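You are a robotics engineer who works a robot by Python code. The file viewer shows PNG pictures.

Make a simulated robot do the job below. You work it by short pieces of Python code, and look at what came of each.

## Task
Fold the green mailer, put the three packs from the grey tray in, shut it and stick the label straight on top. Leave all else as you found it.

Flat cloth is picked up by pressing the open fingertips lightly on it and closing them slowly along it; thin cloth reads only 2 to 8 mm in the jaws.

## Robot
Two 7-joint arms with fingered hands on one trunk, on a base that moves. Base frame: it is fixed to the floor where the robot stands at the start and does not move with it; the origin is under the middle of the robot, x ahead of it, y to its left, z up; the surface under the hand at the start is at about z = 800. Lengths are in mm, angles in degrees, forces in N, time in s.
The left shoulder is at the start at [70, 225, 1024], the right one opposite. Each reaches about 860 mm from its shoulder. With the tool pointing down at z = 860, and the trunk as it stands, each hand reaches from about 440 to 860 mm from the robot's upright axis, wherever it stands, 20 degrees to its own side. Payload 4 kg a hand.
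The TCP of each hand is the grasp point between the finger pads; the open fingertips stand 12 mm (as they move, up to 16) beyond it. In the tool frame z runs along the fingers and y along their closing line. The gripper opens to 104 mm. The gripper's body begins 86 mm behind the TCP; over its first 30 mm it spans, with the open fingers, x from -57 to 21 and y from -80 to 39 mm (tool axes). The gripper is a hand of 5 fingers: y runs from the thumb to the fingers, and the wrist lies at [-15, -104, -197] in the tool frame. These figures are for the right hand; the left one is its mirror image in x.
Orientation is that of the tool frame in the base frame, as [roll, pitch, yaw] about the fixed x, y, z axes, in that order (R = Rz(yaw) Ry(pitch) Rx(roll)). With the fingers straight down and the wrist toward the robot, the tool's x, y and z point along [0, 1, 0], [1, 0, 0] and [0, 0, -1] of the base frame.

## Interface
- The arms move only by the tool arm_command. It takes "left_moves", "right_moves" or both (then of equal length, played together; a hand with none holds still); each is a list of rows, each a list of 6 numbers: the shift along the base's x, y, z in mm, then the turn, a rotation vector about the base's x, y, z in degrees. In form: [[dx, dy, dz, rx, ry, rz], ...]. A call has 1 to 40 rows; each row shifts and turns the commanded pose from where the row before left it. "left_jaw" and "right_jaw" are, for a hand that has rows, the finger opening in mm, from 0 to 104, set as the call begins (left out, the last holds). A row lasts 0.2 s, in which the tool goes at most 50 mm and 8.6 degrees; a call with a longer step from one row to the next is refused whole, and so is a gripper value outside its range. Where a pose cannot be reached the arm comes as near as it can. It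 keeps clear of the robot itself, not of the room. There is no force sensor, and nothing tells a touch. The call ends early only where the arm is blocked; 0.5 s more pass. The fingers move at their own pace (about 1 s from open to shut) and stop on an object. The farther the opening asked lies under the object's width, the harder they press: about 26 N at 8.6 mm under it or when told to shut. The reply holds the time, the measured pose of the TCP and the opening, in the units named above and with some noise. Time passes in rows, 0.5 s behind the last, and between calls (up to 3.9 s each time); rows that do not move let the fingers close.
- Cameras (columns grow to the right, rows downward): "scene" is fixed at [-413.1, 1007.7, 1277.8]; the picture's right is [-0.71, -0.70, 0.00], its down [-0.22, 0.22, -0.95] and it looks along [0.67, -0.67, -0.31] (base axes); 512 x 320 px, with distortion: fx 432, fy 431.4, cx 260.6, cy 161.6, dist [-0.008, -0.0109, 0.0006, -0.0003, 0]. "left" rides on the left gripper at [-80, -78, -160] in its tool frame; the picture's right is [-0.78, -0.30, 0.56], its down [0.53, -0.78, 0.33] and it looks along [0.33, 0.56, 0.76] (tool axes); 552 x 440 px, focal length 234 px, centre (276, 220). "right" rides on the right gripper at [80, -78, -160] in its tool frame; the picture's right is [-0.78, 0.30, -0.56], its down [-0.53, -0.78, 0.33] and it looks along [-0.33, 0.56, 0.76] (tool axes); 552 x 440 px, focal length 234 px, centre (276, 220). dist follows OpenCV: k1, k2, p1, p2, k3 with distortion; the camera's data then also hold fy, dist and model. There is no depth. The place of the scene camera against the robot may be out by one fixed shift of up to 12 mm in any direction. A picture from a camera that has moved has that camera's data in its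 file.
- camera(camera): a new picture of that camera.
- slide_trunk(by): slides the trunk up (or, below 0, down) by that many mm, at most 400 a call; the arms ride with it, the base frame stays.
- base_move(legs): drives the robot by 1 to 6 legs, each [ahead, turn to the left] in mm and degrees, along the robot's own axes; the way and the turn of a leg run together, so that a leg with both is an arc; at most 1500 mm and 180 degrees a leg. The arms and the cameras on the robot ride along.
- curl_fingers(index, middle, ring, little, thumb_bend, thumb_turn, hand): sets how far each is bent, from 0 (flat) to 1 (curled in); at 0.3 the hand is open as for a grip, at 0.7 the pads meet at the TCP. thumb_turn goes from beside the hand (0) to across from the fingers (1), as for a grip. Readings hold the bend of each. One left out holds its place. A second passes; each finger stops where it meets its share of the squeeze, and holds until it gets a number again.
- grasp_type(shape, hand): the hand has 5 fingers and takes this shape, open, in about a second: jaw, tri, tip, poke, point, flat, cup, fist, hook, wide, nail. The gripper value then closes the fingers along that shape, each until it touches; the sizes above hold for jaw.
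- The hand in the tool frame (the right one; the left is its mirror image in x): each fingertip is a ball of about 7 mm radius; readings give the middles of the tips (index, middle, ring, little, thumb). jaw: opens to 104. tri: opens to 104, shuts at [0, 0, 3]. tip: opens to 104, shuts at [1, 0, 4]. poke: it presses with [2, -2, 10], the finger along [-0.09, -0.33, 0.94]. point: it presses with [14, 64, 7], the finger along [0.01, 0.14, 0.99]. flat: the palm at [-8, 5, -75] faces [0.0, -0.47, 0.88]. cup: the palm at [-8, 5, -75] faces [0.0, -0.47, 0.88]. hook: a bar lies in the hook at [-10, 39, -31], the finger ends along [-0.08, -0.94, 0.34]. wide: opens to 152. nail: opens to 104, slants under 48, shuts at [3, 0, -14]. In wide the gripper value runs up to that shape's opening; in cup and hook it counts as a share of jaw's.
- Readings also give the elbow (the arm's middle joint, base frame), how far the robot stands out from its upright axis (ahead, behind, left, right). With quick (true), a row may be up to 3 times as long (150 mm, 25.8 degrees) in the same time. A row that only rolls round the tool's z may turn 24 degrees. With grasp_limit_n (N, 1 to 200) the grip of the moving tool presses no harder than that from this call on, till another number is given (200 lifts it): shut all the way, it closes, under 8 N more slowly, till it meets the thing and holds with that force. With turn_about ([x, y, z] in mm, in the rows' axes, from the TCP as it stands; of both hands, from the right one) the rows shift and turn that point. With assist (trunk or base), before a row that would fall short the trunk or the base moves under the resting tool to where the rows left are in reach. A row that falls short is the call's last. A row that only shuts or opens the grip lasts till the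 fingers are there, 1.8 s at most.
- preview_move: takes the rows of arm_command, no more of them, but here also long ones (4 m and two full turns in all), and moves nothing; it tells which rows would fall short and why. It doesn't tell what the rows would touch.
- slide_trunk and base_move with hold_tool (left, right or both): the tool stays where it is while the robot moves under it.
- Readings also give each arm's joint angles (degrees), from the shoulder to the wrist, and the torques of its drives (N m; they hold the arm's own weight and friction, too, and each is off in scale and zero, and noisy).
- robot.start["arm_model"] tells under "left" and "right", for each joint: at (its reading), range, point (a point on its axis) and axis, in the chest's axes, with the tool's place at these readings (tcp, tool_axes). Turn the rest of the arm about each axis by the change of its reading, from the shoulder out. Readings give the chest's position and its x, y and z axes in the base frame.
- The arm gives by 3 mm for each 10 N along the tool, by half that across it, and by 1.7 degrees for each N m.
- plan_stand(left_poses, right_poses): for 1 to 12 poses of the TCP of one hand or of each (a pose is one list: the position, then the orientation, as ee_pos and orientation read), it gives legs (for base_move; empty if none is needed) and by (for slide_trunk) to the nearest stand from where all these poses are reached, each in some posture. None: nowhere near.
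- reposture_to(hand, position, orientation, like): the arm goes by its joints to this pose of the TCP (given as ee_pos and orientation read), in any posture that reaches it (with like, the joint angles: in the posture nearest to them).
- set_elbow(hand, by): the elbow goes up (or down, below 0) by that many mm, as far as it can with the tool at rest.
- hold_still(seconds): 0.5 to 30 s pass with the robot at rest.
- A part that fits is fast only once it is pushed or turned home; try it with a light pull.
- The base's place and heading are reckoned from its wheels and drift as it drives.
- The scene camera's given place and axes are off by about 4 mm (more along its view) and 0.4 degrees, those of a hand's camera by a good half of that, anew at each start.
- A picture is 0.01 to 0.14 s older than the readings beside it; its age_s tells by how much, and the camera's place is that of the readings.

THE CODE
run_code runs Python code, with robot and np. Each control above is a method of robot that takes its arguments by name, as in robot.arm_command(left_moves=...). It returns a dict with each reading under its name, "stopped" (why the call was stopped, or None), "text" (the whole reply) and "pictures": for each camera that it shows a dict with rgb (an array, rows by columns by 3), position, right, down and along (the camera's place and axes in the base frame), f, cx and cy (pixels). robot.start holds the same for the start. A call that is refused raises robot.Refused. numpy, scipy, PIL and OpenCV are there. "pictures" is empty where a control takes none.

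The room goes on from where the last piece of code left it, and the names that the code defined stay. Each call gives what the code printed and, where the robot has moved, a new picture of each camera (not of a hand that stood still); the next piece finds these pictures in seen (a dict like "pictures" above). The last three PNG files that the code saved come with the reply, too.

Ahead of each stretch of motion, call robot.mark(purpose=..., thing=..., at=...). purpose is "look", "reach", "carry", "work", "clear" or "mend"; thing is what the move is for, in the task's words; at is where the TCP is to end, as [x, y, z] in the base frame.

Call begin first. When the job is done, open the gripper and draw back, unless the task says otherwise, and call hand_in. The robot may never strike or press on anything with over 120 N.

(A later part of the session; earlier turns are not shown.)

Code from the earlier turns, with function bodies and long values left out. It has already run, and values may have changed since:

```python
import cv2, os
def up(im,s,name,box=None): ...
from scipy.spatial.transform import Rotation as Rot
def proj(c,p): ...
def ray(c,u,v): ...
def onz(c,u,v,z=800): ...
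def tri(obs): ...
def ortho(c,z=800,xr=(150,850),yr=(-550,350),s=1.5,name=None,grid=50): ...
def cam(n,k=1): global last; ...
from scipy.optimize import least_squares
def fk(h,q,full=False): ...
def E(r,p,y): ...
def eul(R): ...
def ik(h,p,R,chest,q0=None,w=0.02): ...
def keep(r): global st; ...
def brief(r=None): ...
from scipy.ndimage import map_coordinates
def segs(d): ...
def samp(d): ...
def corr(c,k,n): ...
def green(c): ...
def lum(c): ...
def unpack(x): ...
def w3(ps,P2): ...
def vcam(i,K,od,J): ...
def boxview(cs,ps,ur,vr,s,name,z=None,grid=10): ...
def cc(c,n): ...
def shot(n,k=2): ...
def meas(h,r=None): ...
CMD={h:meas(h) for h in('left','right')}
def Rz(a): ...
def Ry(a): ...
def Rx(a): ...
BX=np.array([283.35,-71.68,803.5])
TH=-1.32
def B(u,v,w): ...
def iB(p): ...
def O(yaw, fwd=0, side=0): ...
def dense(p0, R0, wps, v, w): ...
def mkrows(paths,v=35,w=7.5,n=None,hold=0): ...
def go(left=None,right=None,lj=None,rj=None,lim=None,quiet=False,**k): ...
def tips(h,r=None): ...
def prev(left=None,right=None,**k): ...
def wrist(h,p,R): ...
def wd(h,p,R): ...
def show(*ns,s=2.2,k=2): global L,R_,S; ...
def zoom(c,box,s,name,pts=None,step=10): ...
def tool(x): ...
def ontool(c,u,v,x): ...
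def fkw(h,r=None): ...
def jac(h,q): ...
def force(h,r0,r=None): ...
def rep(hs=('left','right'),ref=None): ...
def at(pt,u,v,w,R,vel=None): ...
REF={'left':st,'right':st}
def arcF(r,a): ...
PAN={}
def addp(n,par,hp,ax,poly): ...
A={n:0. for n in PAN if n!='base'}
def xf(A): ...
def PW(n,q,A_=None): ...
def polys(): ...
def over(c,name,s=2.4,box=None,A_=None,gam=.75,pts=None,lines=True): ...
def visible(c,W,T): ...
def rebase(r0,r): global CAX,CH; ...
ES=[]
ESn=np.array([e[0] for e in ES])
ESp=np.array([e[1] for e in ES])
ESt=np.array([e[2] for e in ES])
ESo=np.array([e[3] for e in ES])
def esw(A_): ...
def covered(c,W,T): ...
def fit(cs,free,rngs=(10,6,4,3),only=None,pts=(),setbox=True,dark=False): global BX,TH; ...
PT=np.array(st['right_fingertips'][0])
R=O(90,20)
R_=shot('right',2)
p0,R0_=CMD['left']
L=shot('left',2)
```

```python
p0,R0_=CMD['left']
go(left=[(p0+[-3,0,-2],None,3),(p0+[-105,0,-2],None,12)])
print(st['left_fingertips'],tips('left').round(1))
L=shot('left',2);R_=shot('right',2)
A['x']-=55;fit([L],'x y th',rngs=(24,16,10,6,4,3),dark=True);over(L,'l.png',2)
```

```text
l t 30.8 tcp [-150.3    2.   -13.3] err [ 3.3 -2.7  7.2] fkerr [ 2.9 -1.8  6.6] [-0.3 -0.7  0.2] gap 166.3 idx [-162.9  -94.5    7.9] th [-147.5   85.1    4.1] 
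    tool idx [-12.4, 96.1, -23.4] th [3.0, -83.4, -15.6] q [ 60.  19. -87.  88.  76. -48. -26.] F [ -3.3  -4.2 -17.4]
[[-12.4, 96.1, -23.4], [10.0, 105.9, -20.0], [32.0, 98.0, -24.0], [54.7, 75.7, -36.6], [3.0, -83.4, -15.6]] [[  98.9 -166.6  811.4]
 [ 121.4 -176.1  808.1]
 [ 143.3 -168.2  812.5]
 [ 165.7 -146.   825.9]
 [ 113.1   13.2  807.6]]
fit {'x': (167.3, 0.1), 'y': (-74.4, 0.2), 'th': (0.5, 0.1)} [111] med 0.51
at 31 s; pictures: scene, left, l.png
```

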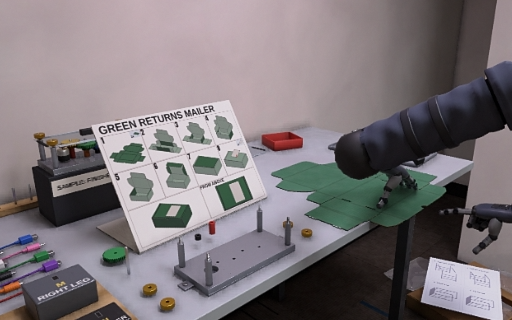

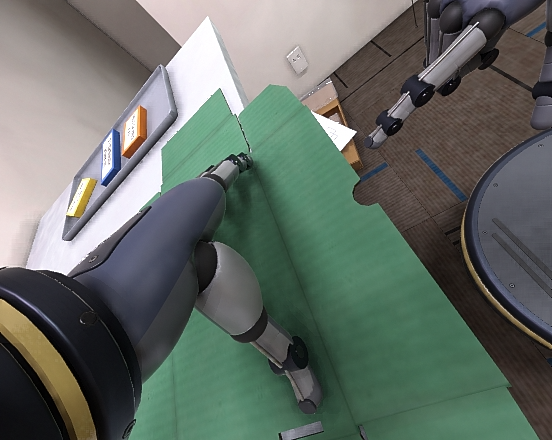

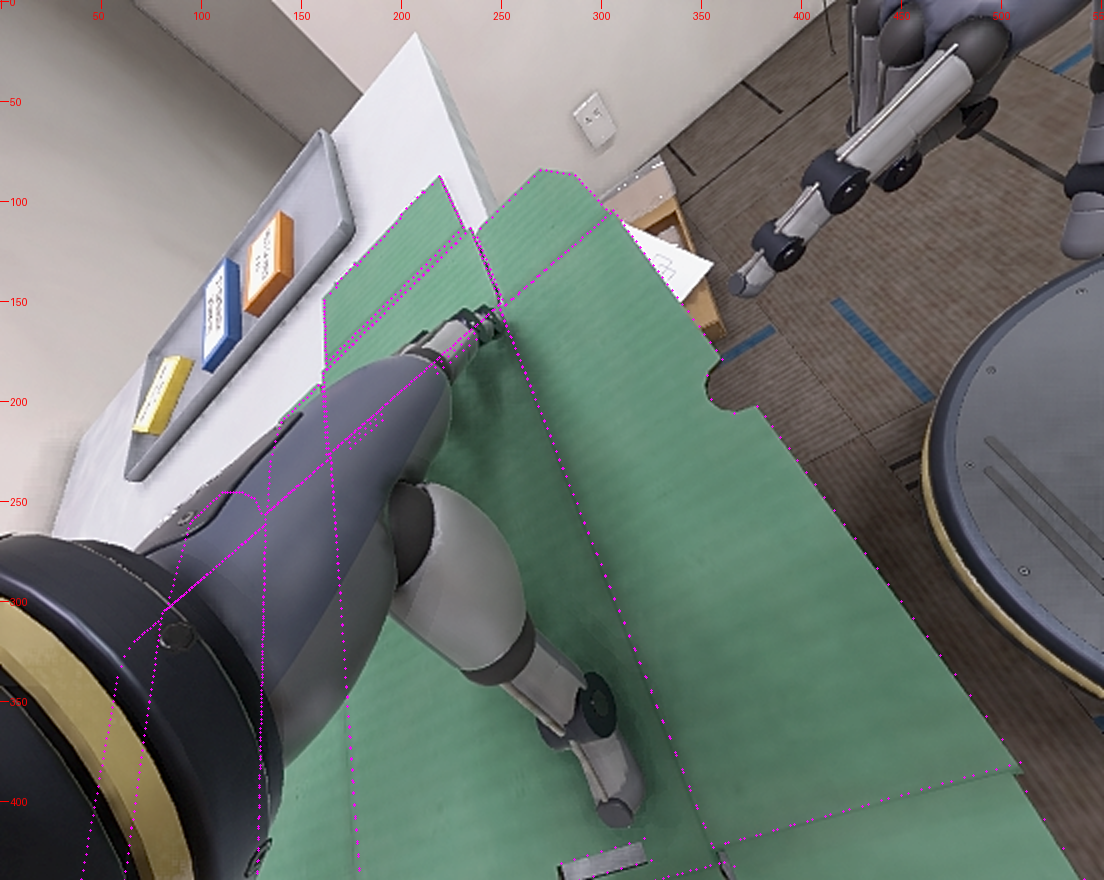

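```python
p0,R0_=CMD['left']
R1_=O(0,-1.5);pa=B(16,6,-20.5)
robot.mark(purpose='carry',thing='green mailer',at=(pa+[-43,0,0]).tolist())
go(left=[(p0+[3,0,16],None,12),(pa+[-4,0,16],R1_,30),(pa+[0,0,6],R1_,10),(pa,R1_,4),(pa+[-43,0,0],Rz(-1.7)@R1_,10)])
print(tips('left').round(1))
L=shot('left',2);R_=shot('right',2)
A['x']-=38;fit([L],'x y th',rngs=(16,10,6,4,3),dark=True);over(L,'l.png',2);over(R_,'r.png',2)
```

```text
l t 33.4 tcp [-23.3   3.9 -12.7] err [ 3.7 -2.5  7.8] fkerr [ 3.2 -2.3  8.5] [-0.2 -0.6  0. ] gap 166.3 idx [-38.8 -92.3   8.4] th [-18.1  86.8   4.8] 
    tool idx [-12.4, 96.1, -23.4] th [3.0, -83.4, -15.6] q [ 61.  16. -86.  80.  82. -50. -35.] F [ -2.7  -1.9 -14.2]
[[ 129.3 -167.   811.9]
 [ 156.6 -177.5  807.7]
 [ 173.6 -169.9  812.9]
 [ 196.6 -148.3  826.2]
 [ 148.5   12.2  808.3]]
fit {'x': (152.2, 0.1), 'y': (-76.3, 0.1), 'th': (1.6, 0.1)} [110] med 0.53
at 33 s; pictures: scene, left, l.png, r.png
```

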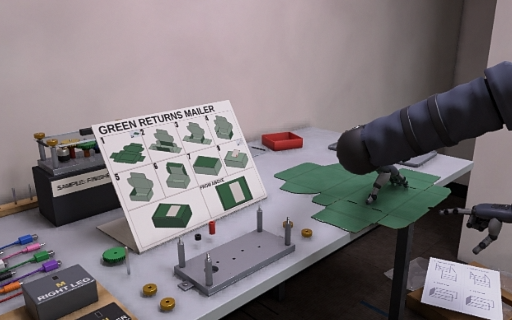

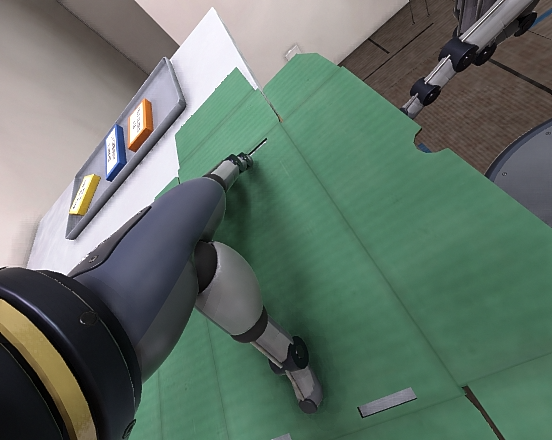

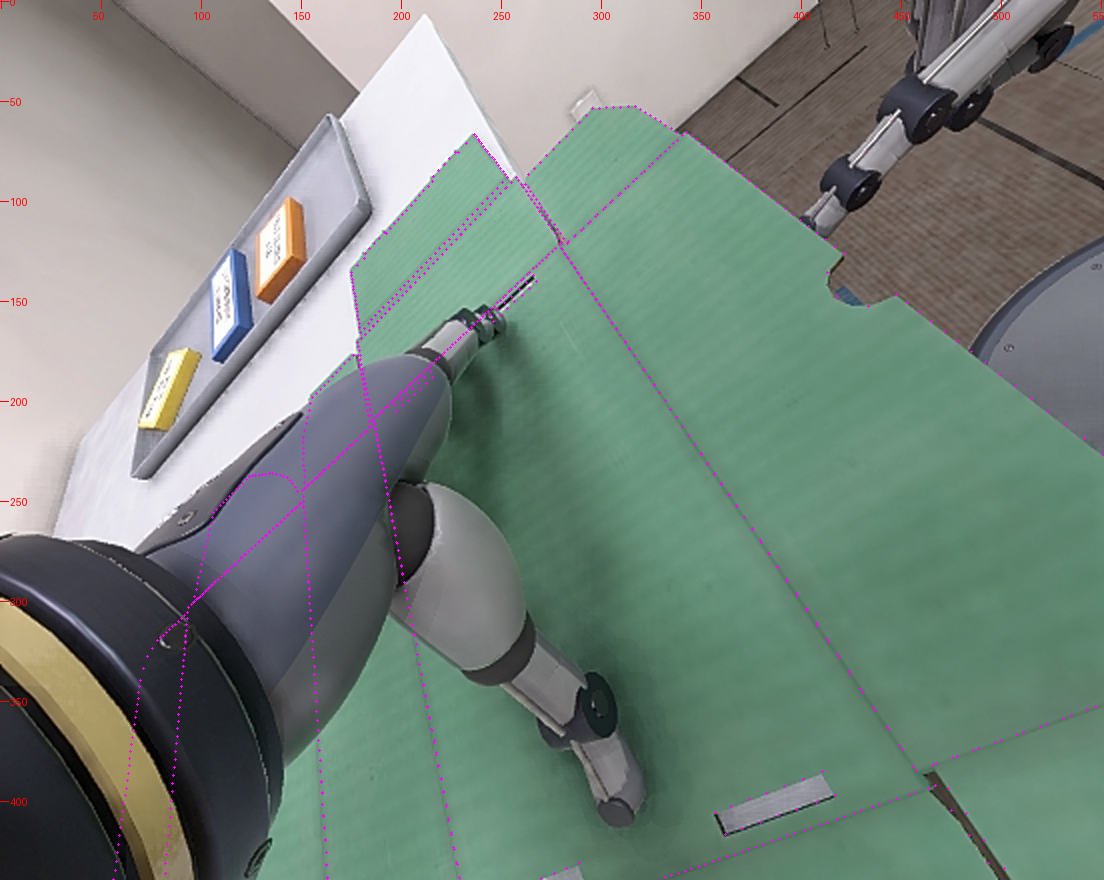

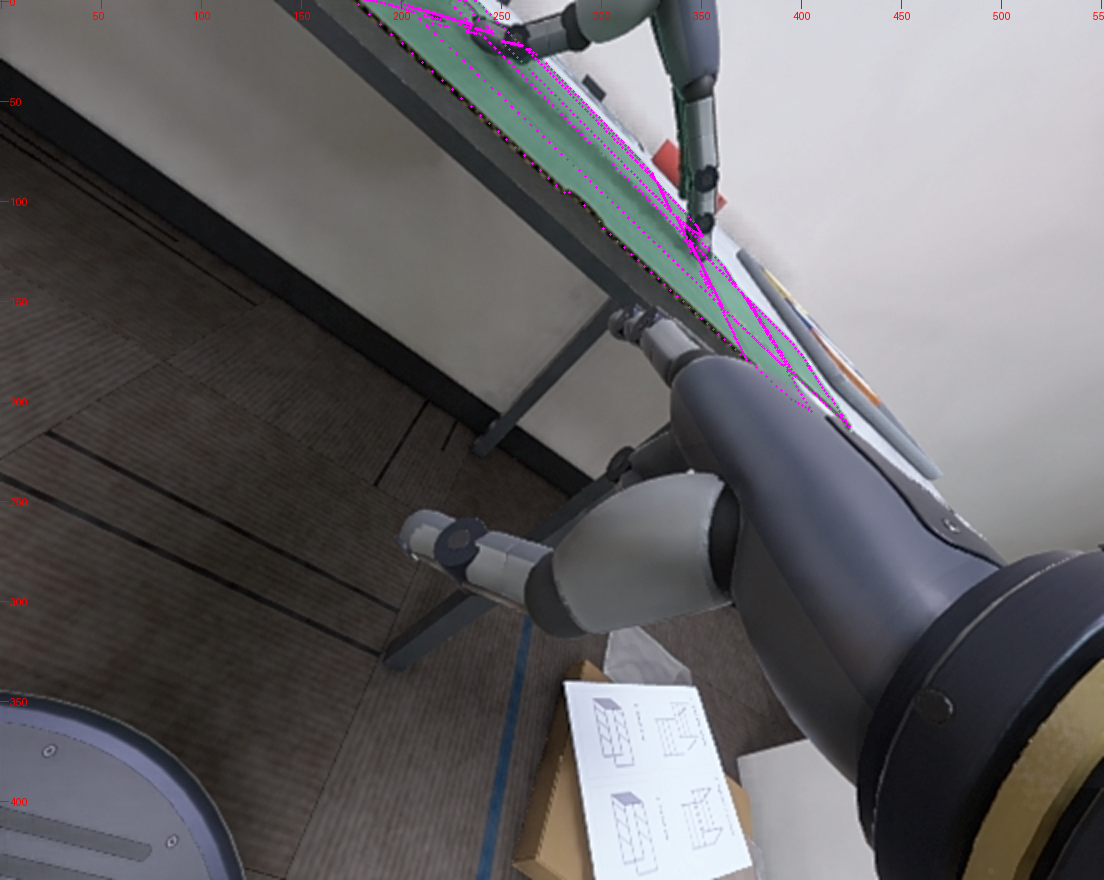

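```python
def fw_tip(a,r=55,off=10):
    a=np.radians(a);return -71.5-r*np.cos(a)-off*np.sin(a),-1.5+r*np.sin(a)-off*np.cos(a)
R=O(90,20);PT=np.array([12.3,95.9,-23.8])
wps=[at(PT,-126,-45,-24,R,20)]+[at(PT,fw_tip(a)[0],-45,fw_tip(a)[1],R,12) for a in range(0,61,10)]
robot.mark(purpose='work',thing='green mailer front wall',at=at(PT,fw_tip(115)[0],-45,fw_tip(115)[1],R)[0].tolist())
prev(right=wps);REF['right']=st
go(right=wps)
L=shot('left',2);R_=shot('right',2)
A['F']=60;fit([L],'x y th F',rngs=(16,10,6,4,3),dark=True);over(L,'l.png',2);over(R_,'r.png',2);print(st['right_fingertips'])
```

```text
8 rows: ['every row is in reach']
r t 35.5 tcp [-189.1  -57.3  -15.3] err [ 0.6  0.  -1.3] fkerr [-0.  -0.2 -1.7] [0.1 0.2 0.2] gap 112.5 idx [-109.5  -46.4   36.4] th [-218.1  -11.8  -20.4] 
    tool idx [10.7, 92.4, -21.7] th [45.5, -29.0, -4.9] q [ -8.  46. -64. 135. -45. -73.  80.] F [6.3 2.3 4.5]
fit {'x': (152.2, 0.4), 'y': (-76.0, 0.1), 'th': (2.4, 0.1), 'F': (52.4, 0.5)} [101] med 0.45
[[10.7, 92.4, -21.7], [-9.9, -6.4, -57.1], [-23.9, -10.3, -62.2], [-35.8, -9.5, -66.8], [45.5, -29.0, -4.9]]
at 36 s; pictures: scene, right, l.png, r.png
```

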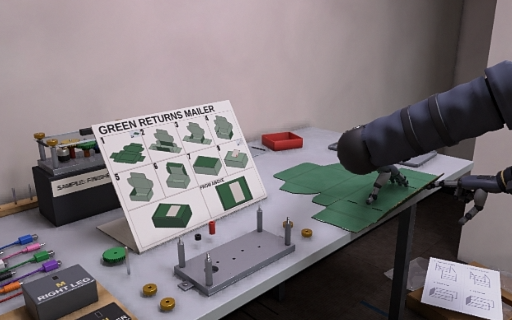

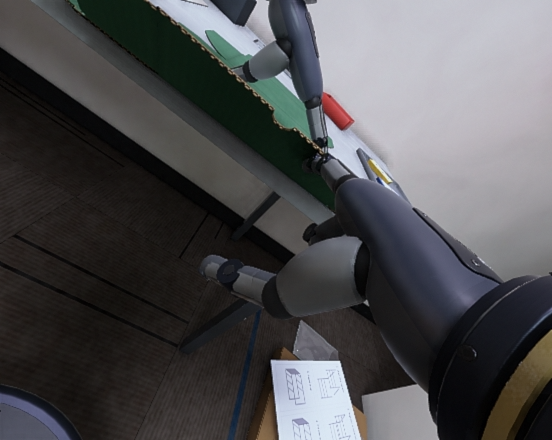

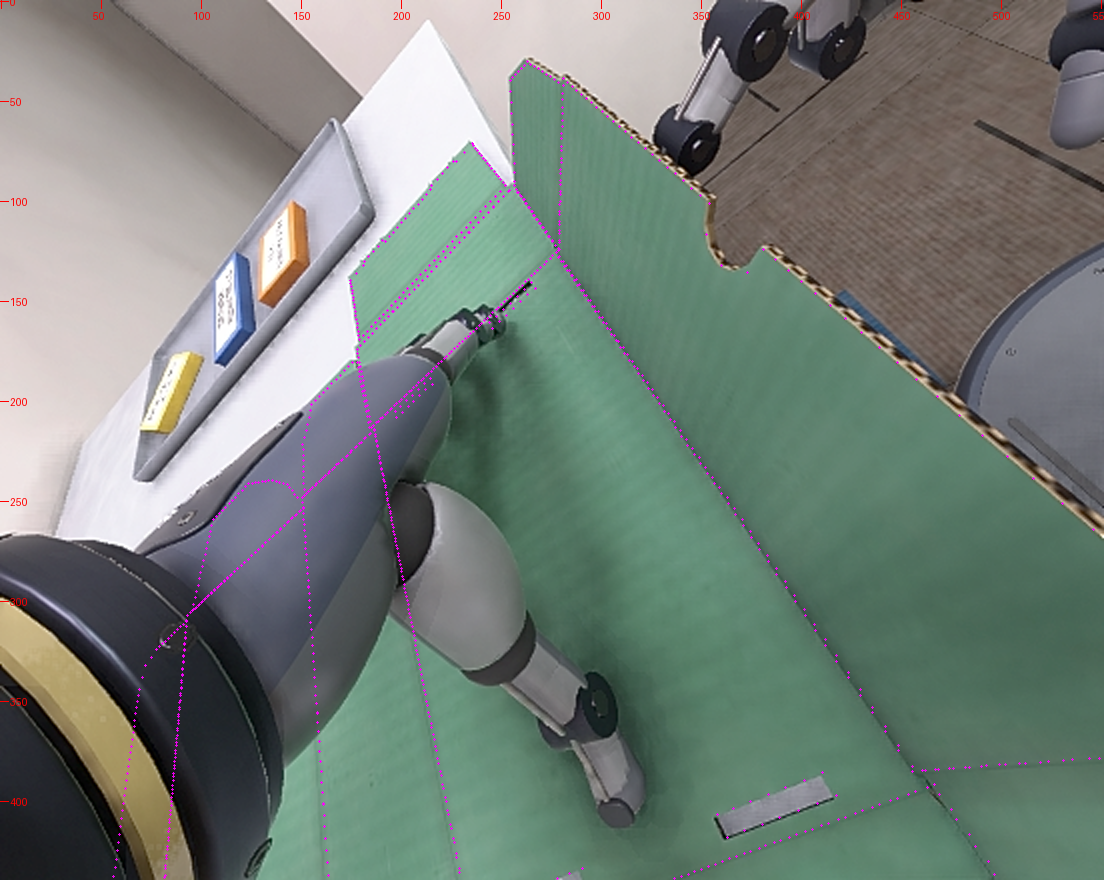

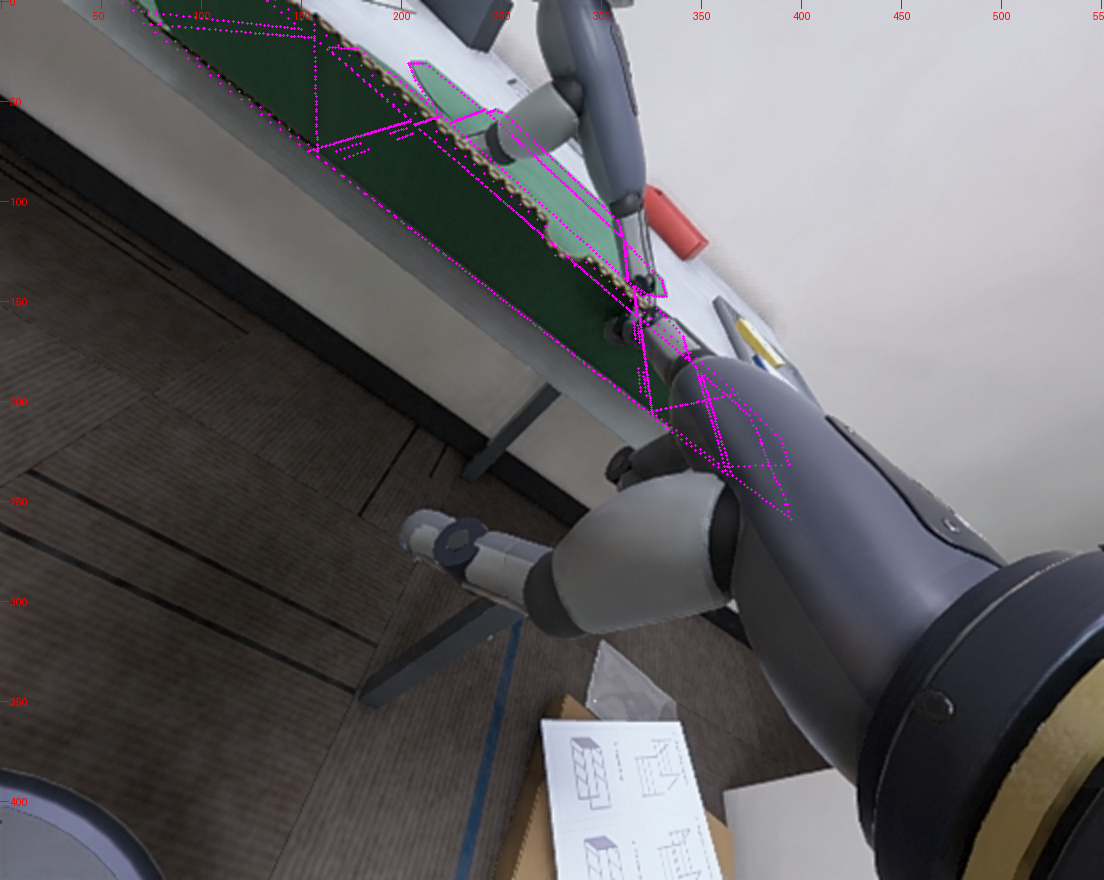

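```python
wps=[at(PT,fw_tip(a)[0],-42,fw_tip(a)[1],R,12) for a in range(70,121,10)]
go(right=wps)
L=shot('left',2);R_=shot('right',2)
A['F']=115;fit([L],'x y th F',rngs=(16,10,6,4,3),dark=True);over(L,'l.png',2,lines=False);over(R_,'r.png',2);print(st['right_fingertips']);rep(['left'])
```

```text
r t 37.1 tcp [-134.2  -52.4   -0.7] err [0.5 0.8 3.3] fkerr [1.3 1.4 2.4] [ 0.1 -0.9  0.3] gap 116.7 idx [-51.9 -41.8  57.8] th [-162.7   -6.7   -6.4] 
    tool idx [11.4, 97.7, -25.3] th [45.5, -29.0, -4.9] q [ -1.  43. -60. 133. -36. -72.  74.] F [ 8.3  2.3 -4.3]
fit {'x': (162.2, 0.2), 'y': (-77.4, 0.8), 'th': (7.5, 0.1), 'F': (100.8, 0.3)} [101] med 0.47
[[11.4, 97.7, -25.3], [-9.9, -6.4, -57.1], [-23.9, -10.3, -62.2], [-35.8, -9.5, -66.8], [45.5, -29.0, -4.9]]
l t 37.1 tcp [-18.9   9.3 -14.2] err [ 2.1 -2.4  6.3] fkerr [ 2.2 -1.8  5.6] [ 0.5 -0.4  0.1] gap 166.6 idx [-45.9 -84.3   7.5] th [-4.2 90.9  4.7] 
    tool idx [-12.7, 95.7, -25.1] th [2.5, -83.5, -16.0] q [ 61.  16. -86.  80.  82. -50. -35.] F [ -0.7  -3.9 -12.9]
at 37 s; pictures: scene, right, l.png, r.png
```

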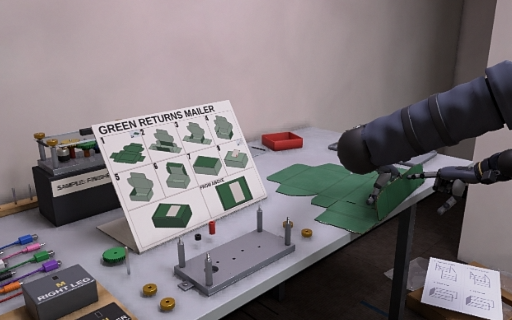

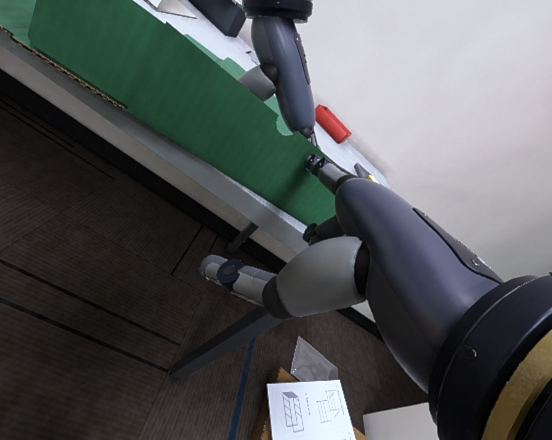

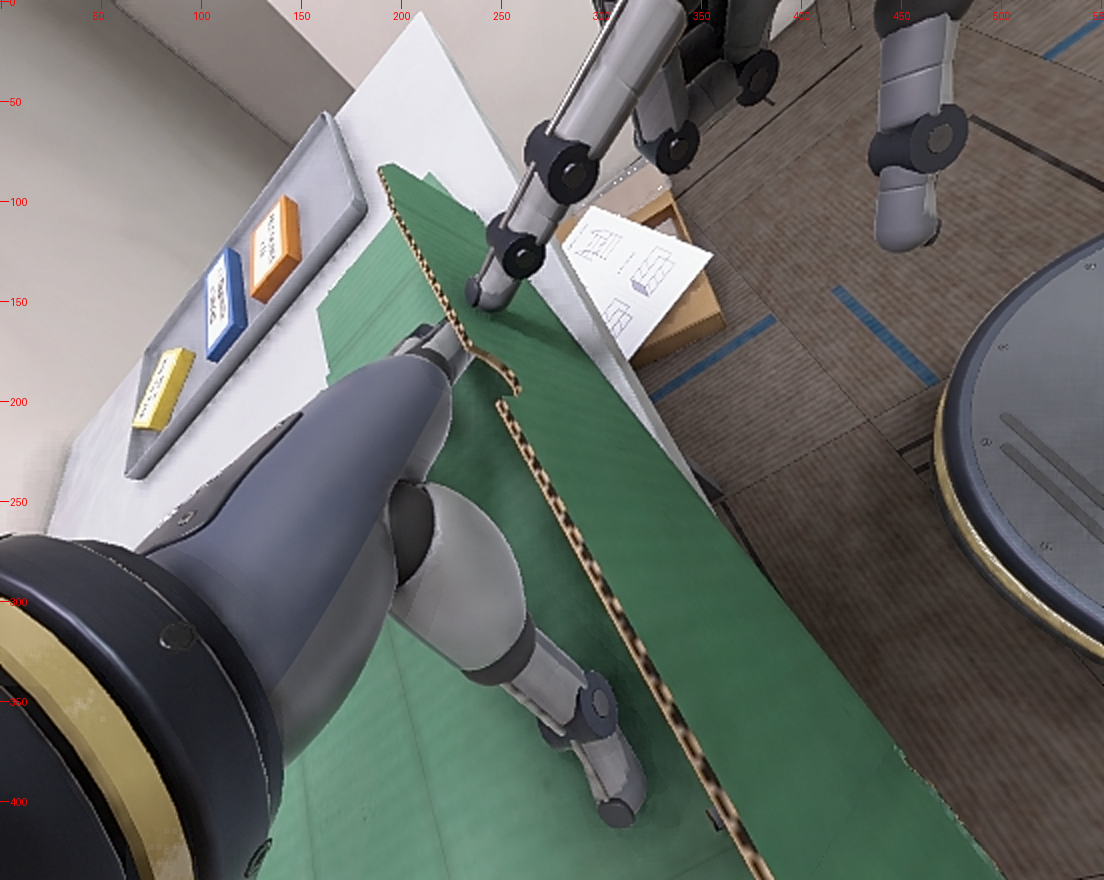

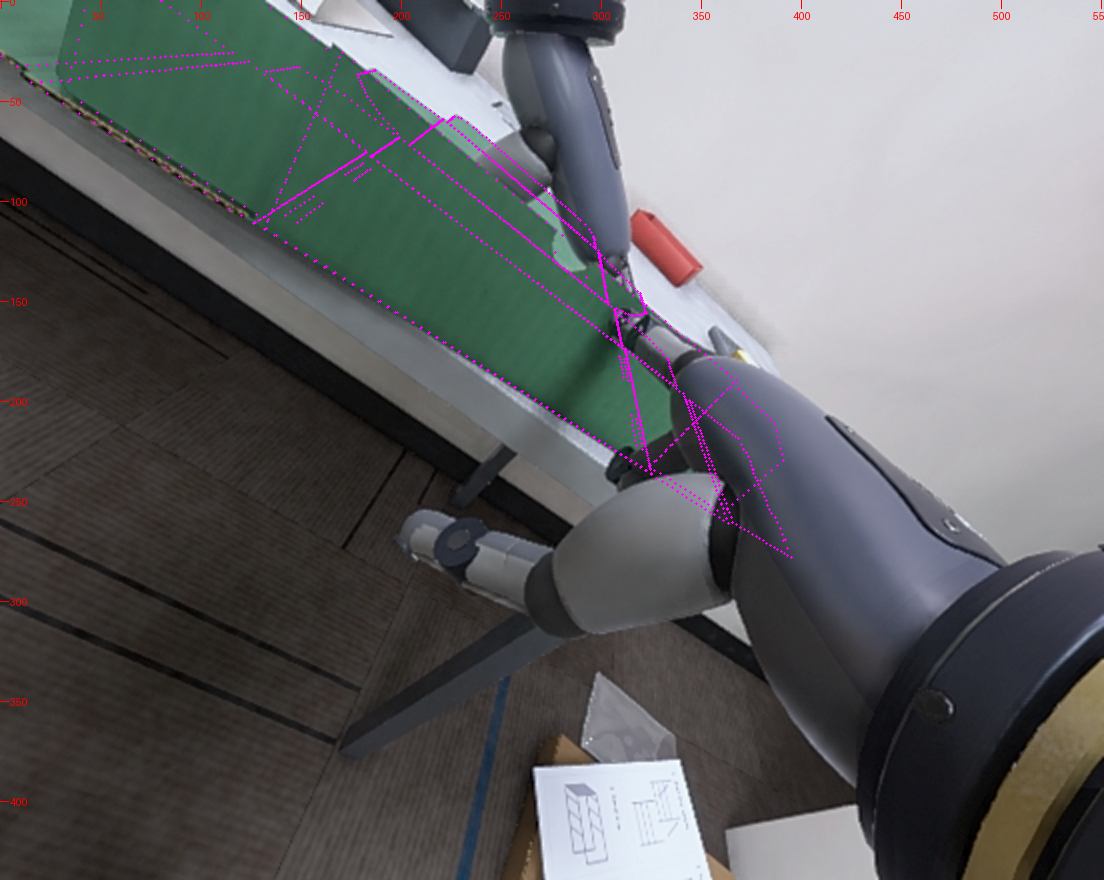

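```python
p0,R0_=CMD['right']
go(right=[(p0+[-38,-2,-4],None)],v=12)
L=shot('left',2);R_=shot('right',2)
A['F']=80;fit([L,R_],'x y th F',rngs=(16,10,6,4,3),dark=True);over(L,'l.png',2);over(R_,'r.png',2);print(st['right_fingertips']);rep()
```

```text
r t 38.5 tcp [-185.5  -37.2   -7.2] err [ 1.3 -1.5  0.8] fkerr [ 0.8 -0.6  0.1] [ 0.1 -0.2  0.3] gap 108.2 idx [-105.9  -28.    42.3] th [-209.9   10.9  -12.5] 
    tool idx [16.9, 90.6, -19.4] th [45.5, -29.0, -4.9] q [ -6.  46. -63. 135. -42. -73.  78.] F [ 4.6  1.  -0.7]
fit {'x': (165.0, 0.3), 'y': (-73.5, 0.1), 'th': (7.6, 0.1), 'F': (83.7, 1.3)} [52, 127] med 0.39
[[16.9, 90.6, -19.4], [-9.9, -6.4, -57.1], [-23.9, -10.3, -62.2], [-35.8, -9.5, -66.8], [45.5, -29.0, -4.9]]
l t 38.5 tcp [-22.    5.8 -14.2] err [ 2.2 -2.5  6.3] fkerr [ 2.4 -2.2  6.3] [ 0.4 -0.2  0. ] gap 166.6 idx [-49.4 -87.6   7.7] th [-6.3 88.4  5.2] 
    tool idx [-12.7, 95.7, -25.1] th [2.9, -84.6, -16.6] q [ 61.  16. -86.  80.  82. -50. -35.] F [  0.1  -3.7 -13.2]
r t 38.5 tcp [-188.8  -40.1   -7.2] err [ 1.3 -1.5  0.8] fkerr [ 0.8 -0.6  0.1] [ 0.1 -0.2  0.3] gap 108.2 idx [-109.2  -31.2   42.3] th [-213.1    8.   -12.5] 
    tool idx [16.9, 90.6, -19.4] th [45.5, -29.0, -4.9] q [ -6.  46. -63. 135. -42. -73.  78.] F [ 4.6  1.  -0.7]
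at 38 s; pictures: scene, right, l.png, r.png
```

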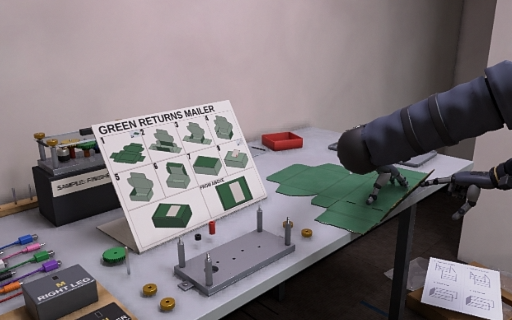

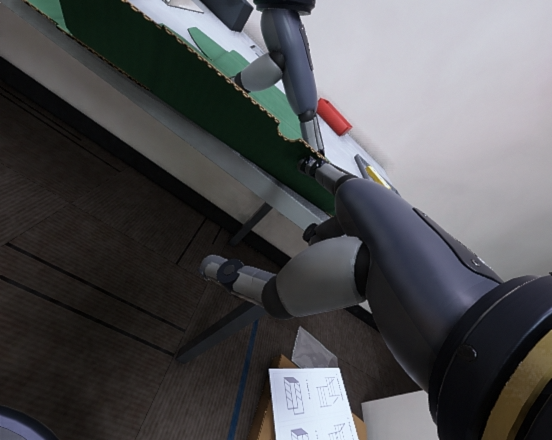

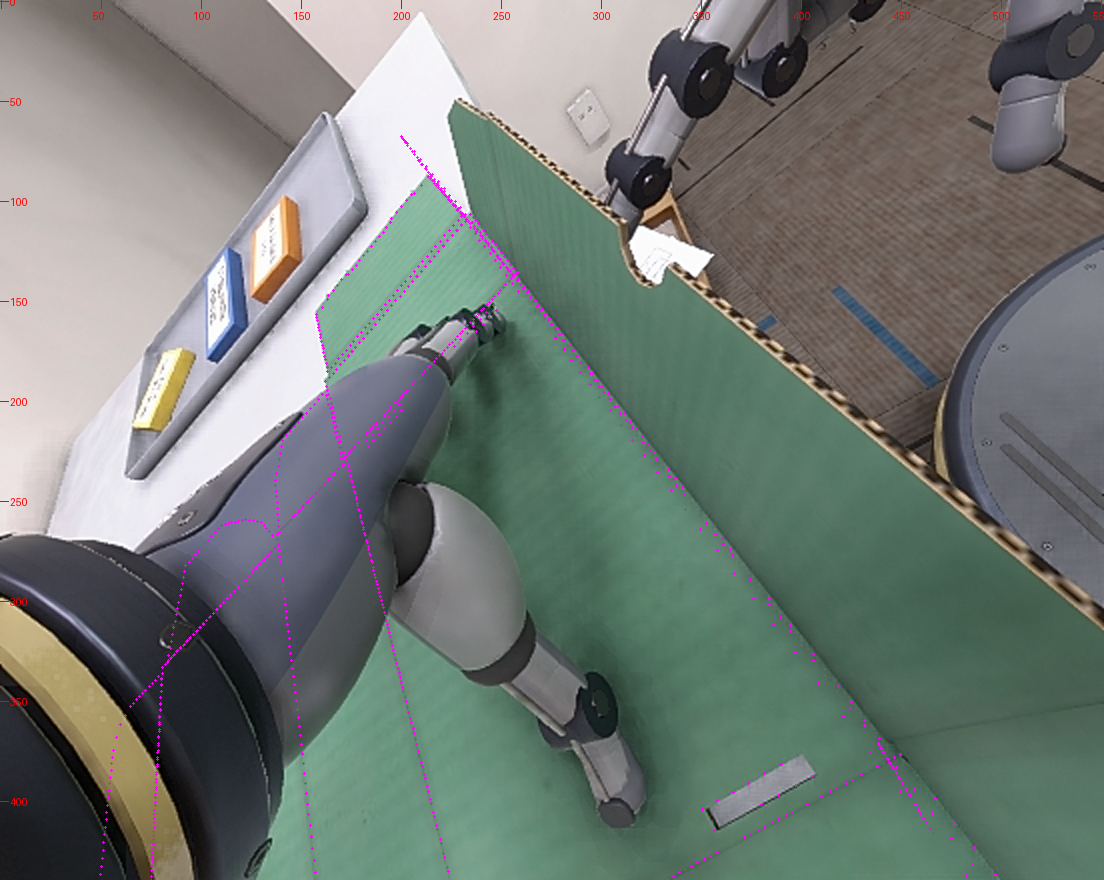

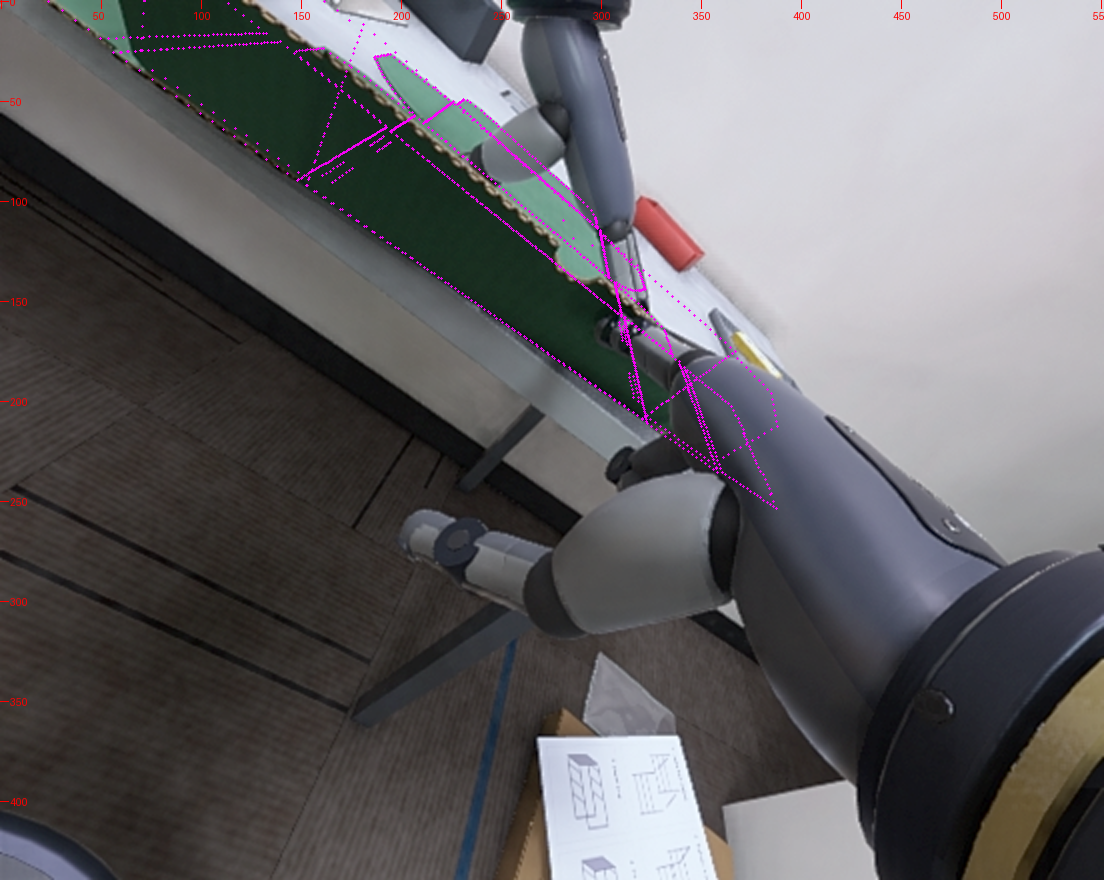

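```python
A['F']=58;fit([L,R_],'F',dark=True,only=['F','eFL','eFR'])
R=O(90,20)
go(right=[at(PT,fw_tip(a,58,11)[0],-25,fw_tip(a,58,11)[1],R,12) for a in (45,30,18)])
L=shot('left',2);R_=shot('right',2)
over(L,'l.png',2,lines=False);over(R_,'r.png',2,lines=False);print(st['right_fingertips'])
```

```text
fit {'F': (58.2, 0.1)} [48, 39] med 0.46
r t 39.7 tcp [-209.4  -37.5  -48.5] err [2.7 0.2 0.7] fkerr [ 1.1 -0.5 -0.4] [-0.1 -0.3  0.1] gap 115.8 idx [-127.9  -26.4    8.9] th [-238.3    8.   -54. ] 
    tool idx [10.9, 96.4, -25.6] th [45.5, -29.0, -4.9] q [ -9.  49. -65. 129. -48. -63.  84.] F [ 2.8  0.9 -0.8]
[[10.9, 96.4, -25.6], [-9.9, -6.4, -57.1], [-23.9, -10.3, -62.2], [-35.8, -9.5, -66.8], [45.5, -29.0, -4.9]]
at 40 s; pictures: scene, right, l.png, r.png
```

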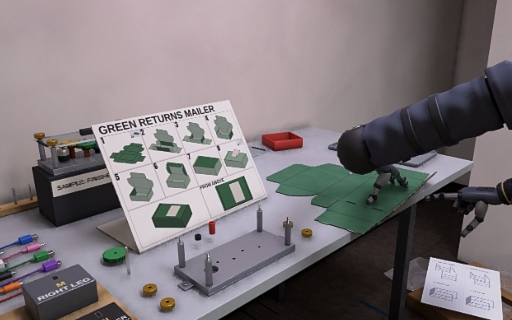

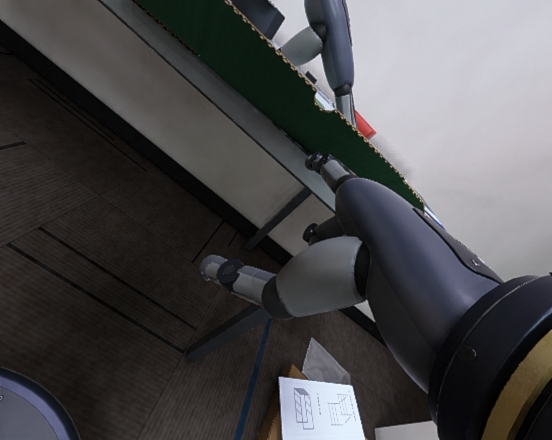

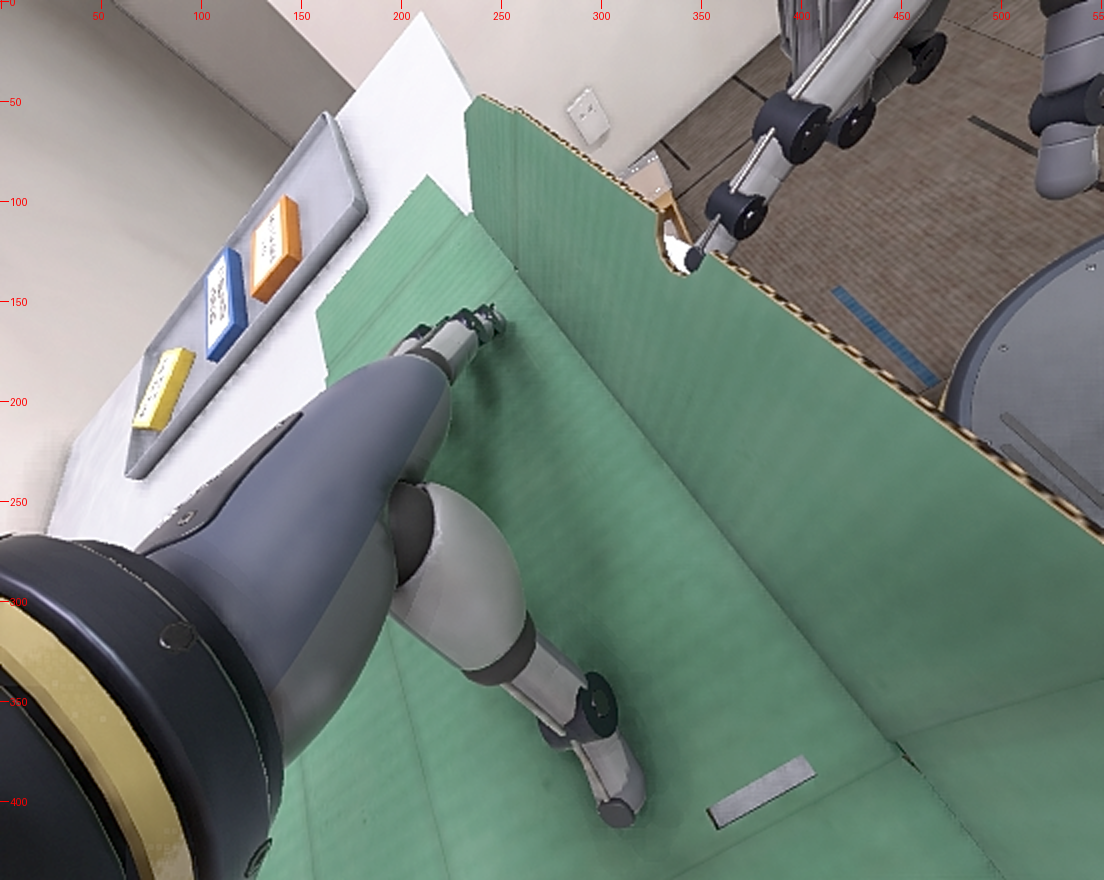

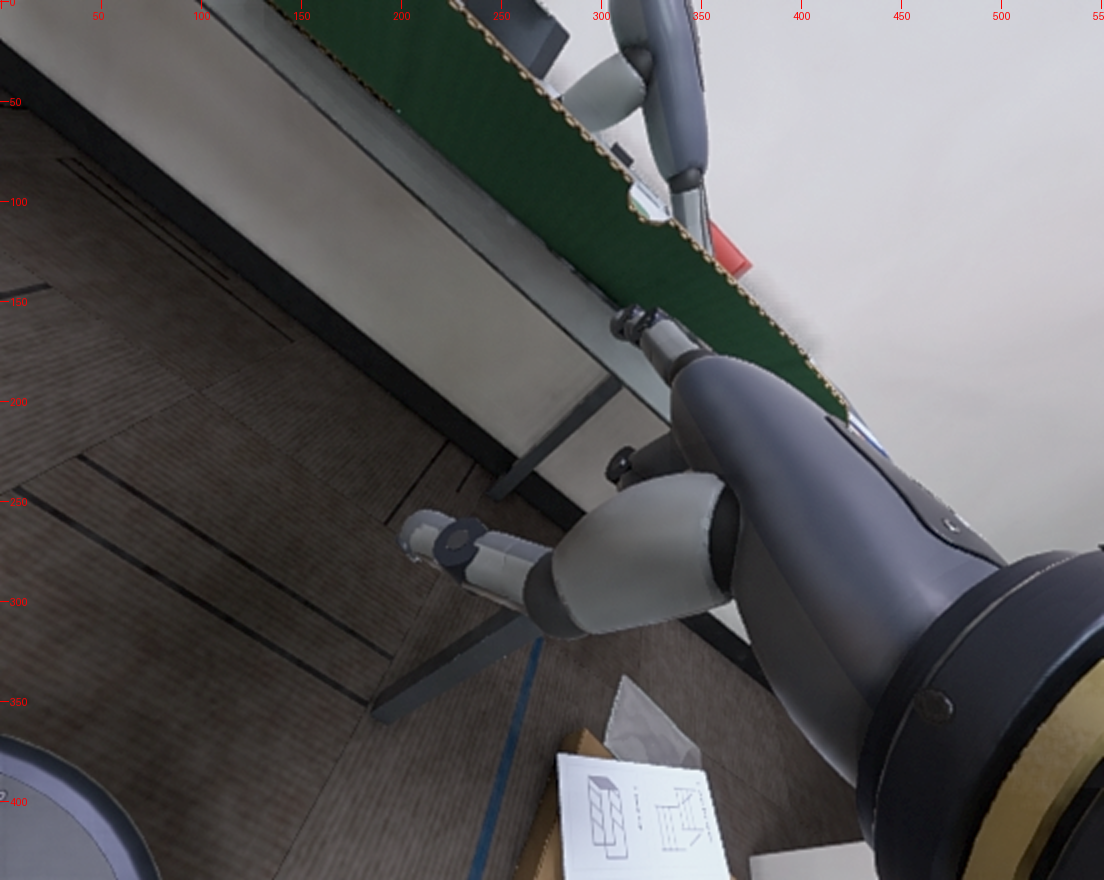

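```python
A['F']=48;fit([L,R_],'F',dark=True,only=['F','eFL','eFR']);fit([L,R_],'x y th F',rngs=(4,3),dark=True)
over(L,'l.png',2)
```

```text
fit {'F': (48.0, 0.1)} [47, 63] med 0.51
fit {'x': (164.8, 0.1), 'y': (-73.4, 0.1), 'th': (7.6, 0.1), 'F': (48.2, 0.2)} [102, 98] med 0.52
at 40 s; pictures: l.png
```

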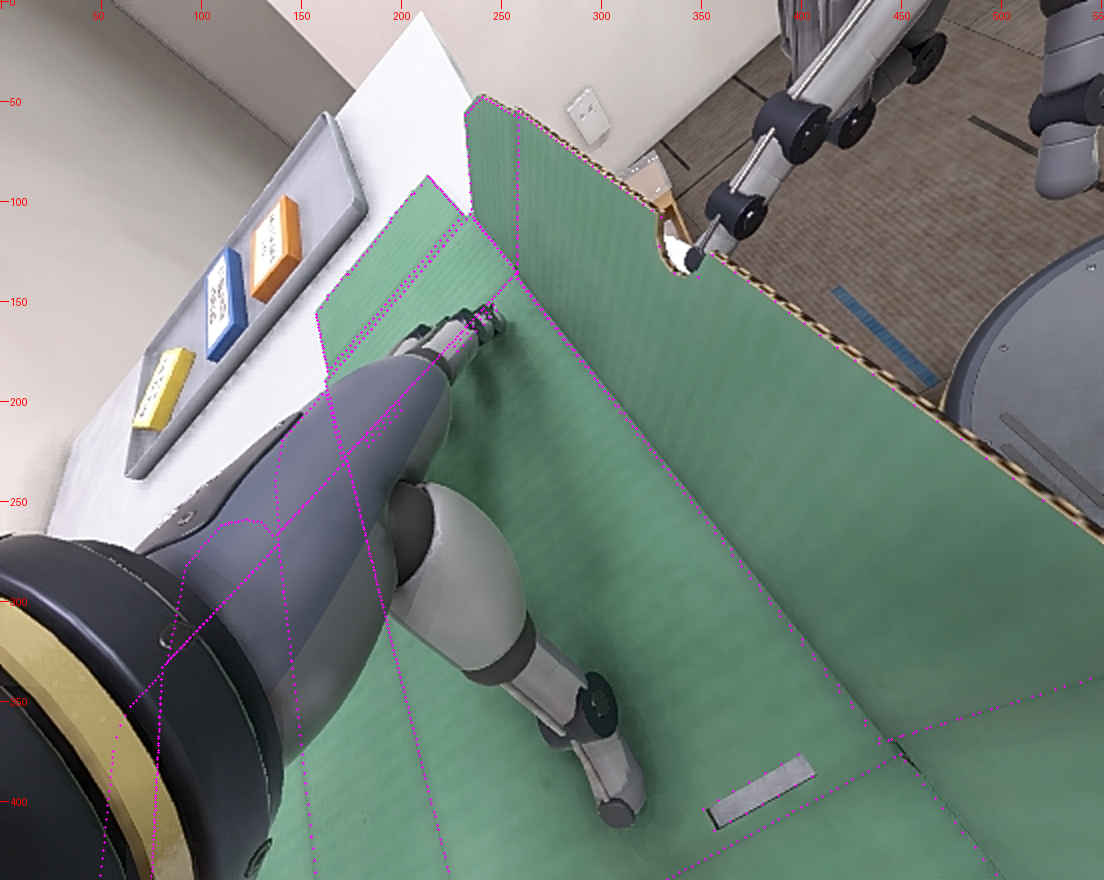

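```python
def inb(A_):
    return lambda u,v,w:np.array([A_['x'],A_['y'],803.5])+Rz(A_['th'])@np.array([u,v,w],float)
AF={**A,'x':160.,'y':-73.,'th':-1.2};BF=inb(AF)
def OF(yaw,fwd=0,roll=0):
    R=Rz(-1.2)@E(180,0,yaw)@Rx(-fwd)
    return R@Rot.from_rotvec(np.radians(roll)*np.array([0,.777,.629])).as_matrix()
def onF(r,v,a):return B(-71.5-r*np.cos(np.radians(a)),v,-1.5+r*np.sin(np.radians(a)))
RLp=O(90,42)
pl=CMD['left'][0]
lw=[(pl+[0,0,50],None),(pl+[-15,-10,105],O(25,8)),(onF(125,-50,48)+[0,0,25],O(75,34)),(onF(105,-50,48),RLp)]
Rr=OF(180,27);tip=BF(128,-255,45)
rw=[(np.array([12,-150,818.])-O(95,20)@PT,O(95,20)),(np.array([20,-310,865.])-O(125,22)@PT,O(125,22)),(tip-[75,0,0]-Rr@PT,Rr)]
prev(left=lw,right=rw,v=40)
ch=np.array([-265,-1,1203.5])
for nm,h,p,R in [('pinch','left',onF(52,-50,48),RLp),('hold','left',BF(-5,-55,5)-OF(80,25)@np.array([10,59,4]),OF(80,25)),
   ('entry','right',BF(128,-255,45)-Rr@PT,Rr),('in','right',BF(128,-88,25)-Rr@PT,Rr),('90','right',BF(82,-88,58)-OF(190,20)@PT,OF(190,20)),('143','right',BF(30,-80,45)-OF(190,10)@PT,OF(190,10))]:
    q,e,el=ik(h,p,R,ch,q0=[30,40,-60,90,60,-70,0]);print(nm,q.round(),round(e,1),el.round(),wrist(h,p,R).round())
```

```text
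16 rows: ["left hand would fall short: row 14, 15, 16 (row 14: the arm would meet the robot's body; short by 10.0 mm and 7.0 degrees; the last pose is in reach with the trunk moved by -400.0 mm; with assist the robot looks for a place from which the rows are in reach)", 'right hand would fall short: row 16 (row 16: the arm is stretched; short by 31.0 mm and 6.0 degrees; the last pose is in reach with the trunk moved by -150.0 mm; with assist the robot looks for a place from which the rows are in reach)']
pinch [  25.  -10. -103.   92.  -54. -114.   90.] 0.0 [-64. 150. 909.] [-143. -150.  917.]
hold [ 16.   4. -83. 103. -43. -81.  73.] 0.0 [-104.  229.  886.] [-73. -78. 922.]
entry [  57.   35.  -37.    7.  107.  -99. -127.] 27.9 [  46. -403. 1064.] [ 305. -588.  912.]
in [  42.   26.  -25.   34.  100.  -90. -108.] 0.1 [  20. -364.  994.] [ 308. -421.  892.]
90 [ 39.  33. -30.  55. 100. -93. -98.] 0.0 [  -3. -398.  997.] [ 305. -403.  956.]
143 [ 31.  43. -34.  79.  98. -84. -86.] 0.0 [ -52. -444. 1000.] [ 250. -374.  984.]
at 40 s; pictures: scene
```

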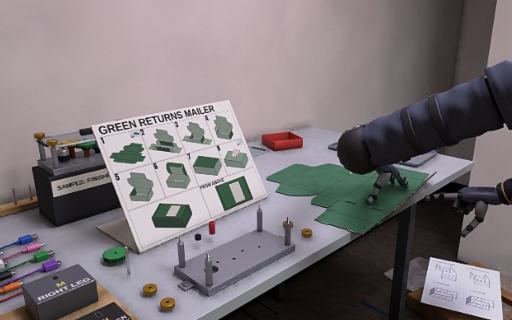

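```python
for sd in (30,-30):print(sd,wrist('left',onF(52,-30,48),O(90,42,sd)).round())
for v_,fw,sd in [(-30,42,-30),(-30,35,-30),(-30,42,30),(-30,35,30),(-20,30,35)]:
    RLp=O(90,fw,sd);zz=RLp[:,2];pp=onF(52,v_,48)
    lw=[(pl+[0,0,50],None),(pl+[-15,-5,105],O(25,8)),(pp-70*zz+[0,0,25],O(75,fw-8,sd*.8)),(pp-50*zz,RLp),(pp,RLp)]
    print(v_,fw,sd);prev(left=lw,v=40)
    q,e,el=ik('left',pp,RLp,ch,q0=[30,40,-60,90,60,-70,0]);print('   ',q.round(),round(e,1),el.round(),wrist('left',pp,RLp).round())
Rr=OF(165,27);tip=BF(122,-225,45)
rw=[(np.array([12,-150,818.])-O(95,20)@PT,O(95,20)),(np.array([20,-310,865.])-O(125,22)@PT,O(125,22)),(tip-[75,0,0]-Rr@PT,Rr)]
prev(right=rw,v=40)
```

```text
30 [-120. -228.  903.]
-30 [-136.  -32.  892.]
-30 42 -30
17 rows: ['every row is in reach']
    [  6.  13. -85. 108. -74. -71. 103.] 0.1 [-160.  278.  879.] [-136.  -32.  892.]
-30 35 -30
17 rows: ['every row is in reach']
    [ 11.  13. -89. 112. -63. -77. 102.] 0.0 [-130.  279.  884.] [-129.  -31.  915.]
-30 42 30
19 rows: ["left hand would fall short: row 14, 15, 16, 17, 18 (row 14: the arm would meet the robot's body; short by 6.0 mm and 3.0 degrees; no clear posture reaches the last pose from here; with assist the robot looks for a place from which the rows are in reach)"]
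    [   7.  -22.  -83.   70.  -80. -115.   68.] 0.0 [-157.   80.  909.] [-120. -228.  903.]
-30 35 30
19 rows: ["left hand would fall short: row 14, 15, 16, 17, 18 (row 14: the arm would meet the robot's body; short by 7.0 mm and 4.0 degrees; no clear posture reaches the last pose from here; it does with the tool turned by [-24.0, -3.0, -17.0] degrees about the base axes; with assist the robot looks for a place from which the rows are in reach)"]
    [   7.  -22.  -81.   74.  -75. -115.   63.] 0.0 [-154.   80.  909.] [-111. -227.  927.]
-20 30 35
19 rows: ["left hand would fall short: row 14, 15, 16, 17 (row 14: the arm would meet the robot's body; short by 14.0 mm and 7.0 degrees; no clear posture reaches the last pose from here; it does with the tool turned by [-26.0, -3.0, -15.0] degrees about the base axes; with assist the robot looks for a place from which the rows are in reach)"]
    [   6.  -23.  -77.   75.  -76. -115.   57.] 3.5 [-162.   77.  909.] [ -98. -230.  936.]
12 rows: ['every row is in reach']
at 40 s; pictures: scene
```

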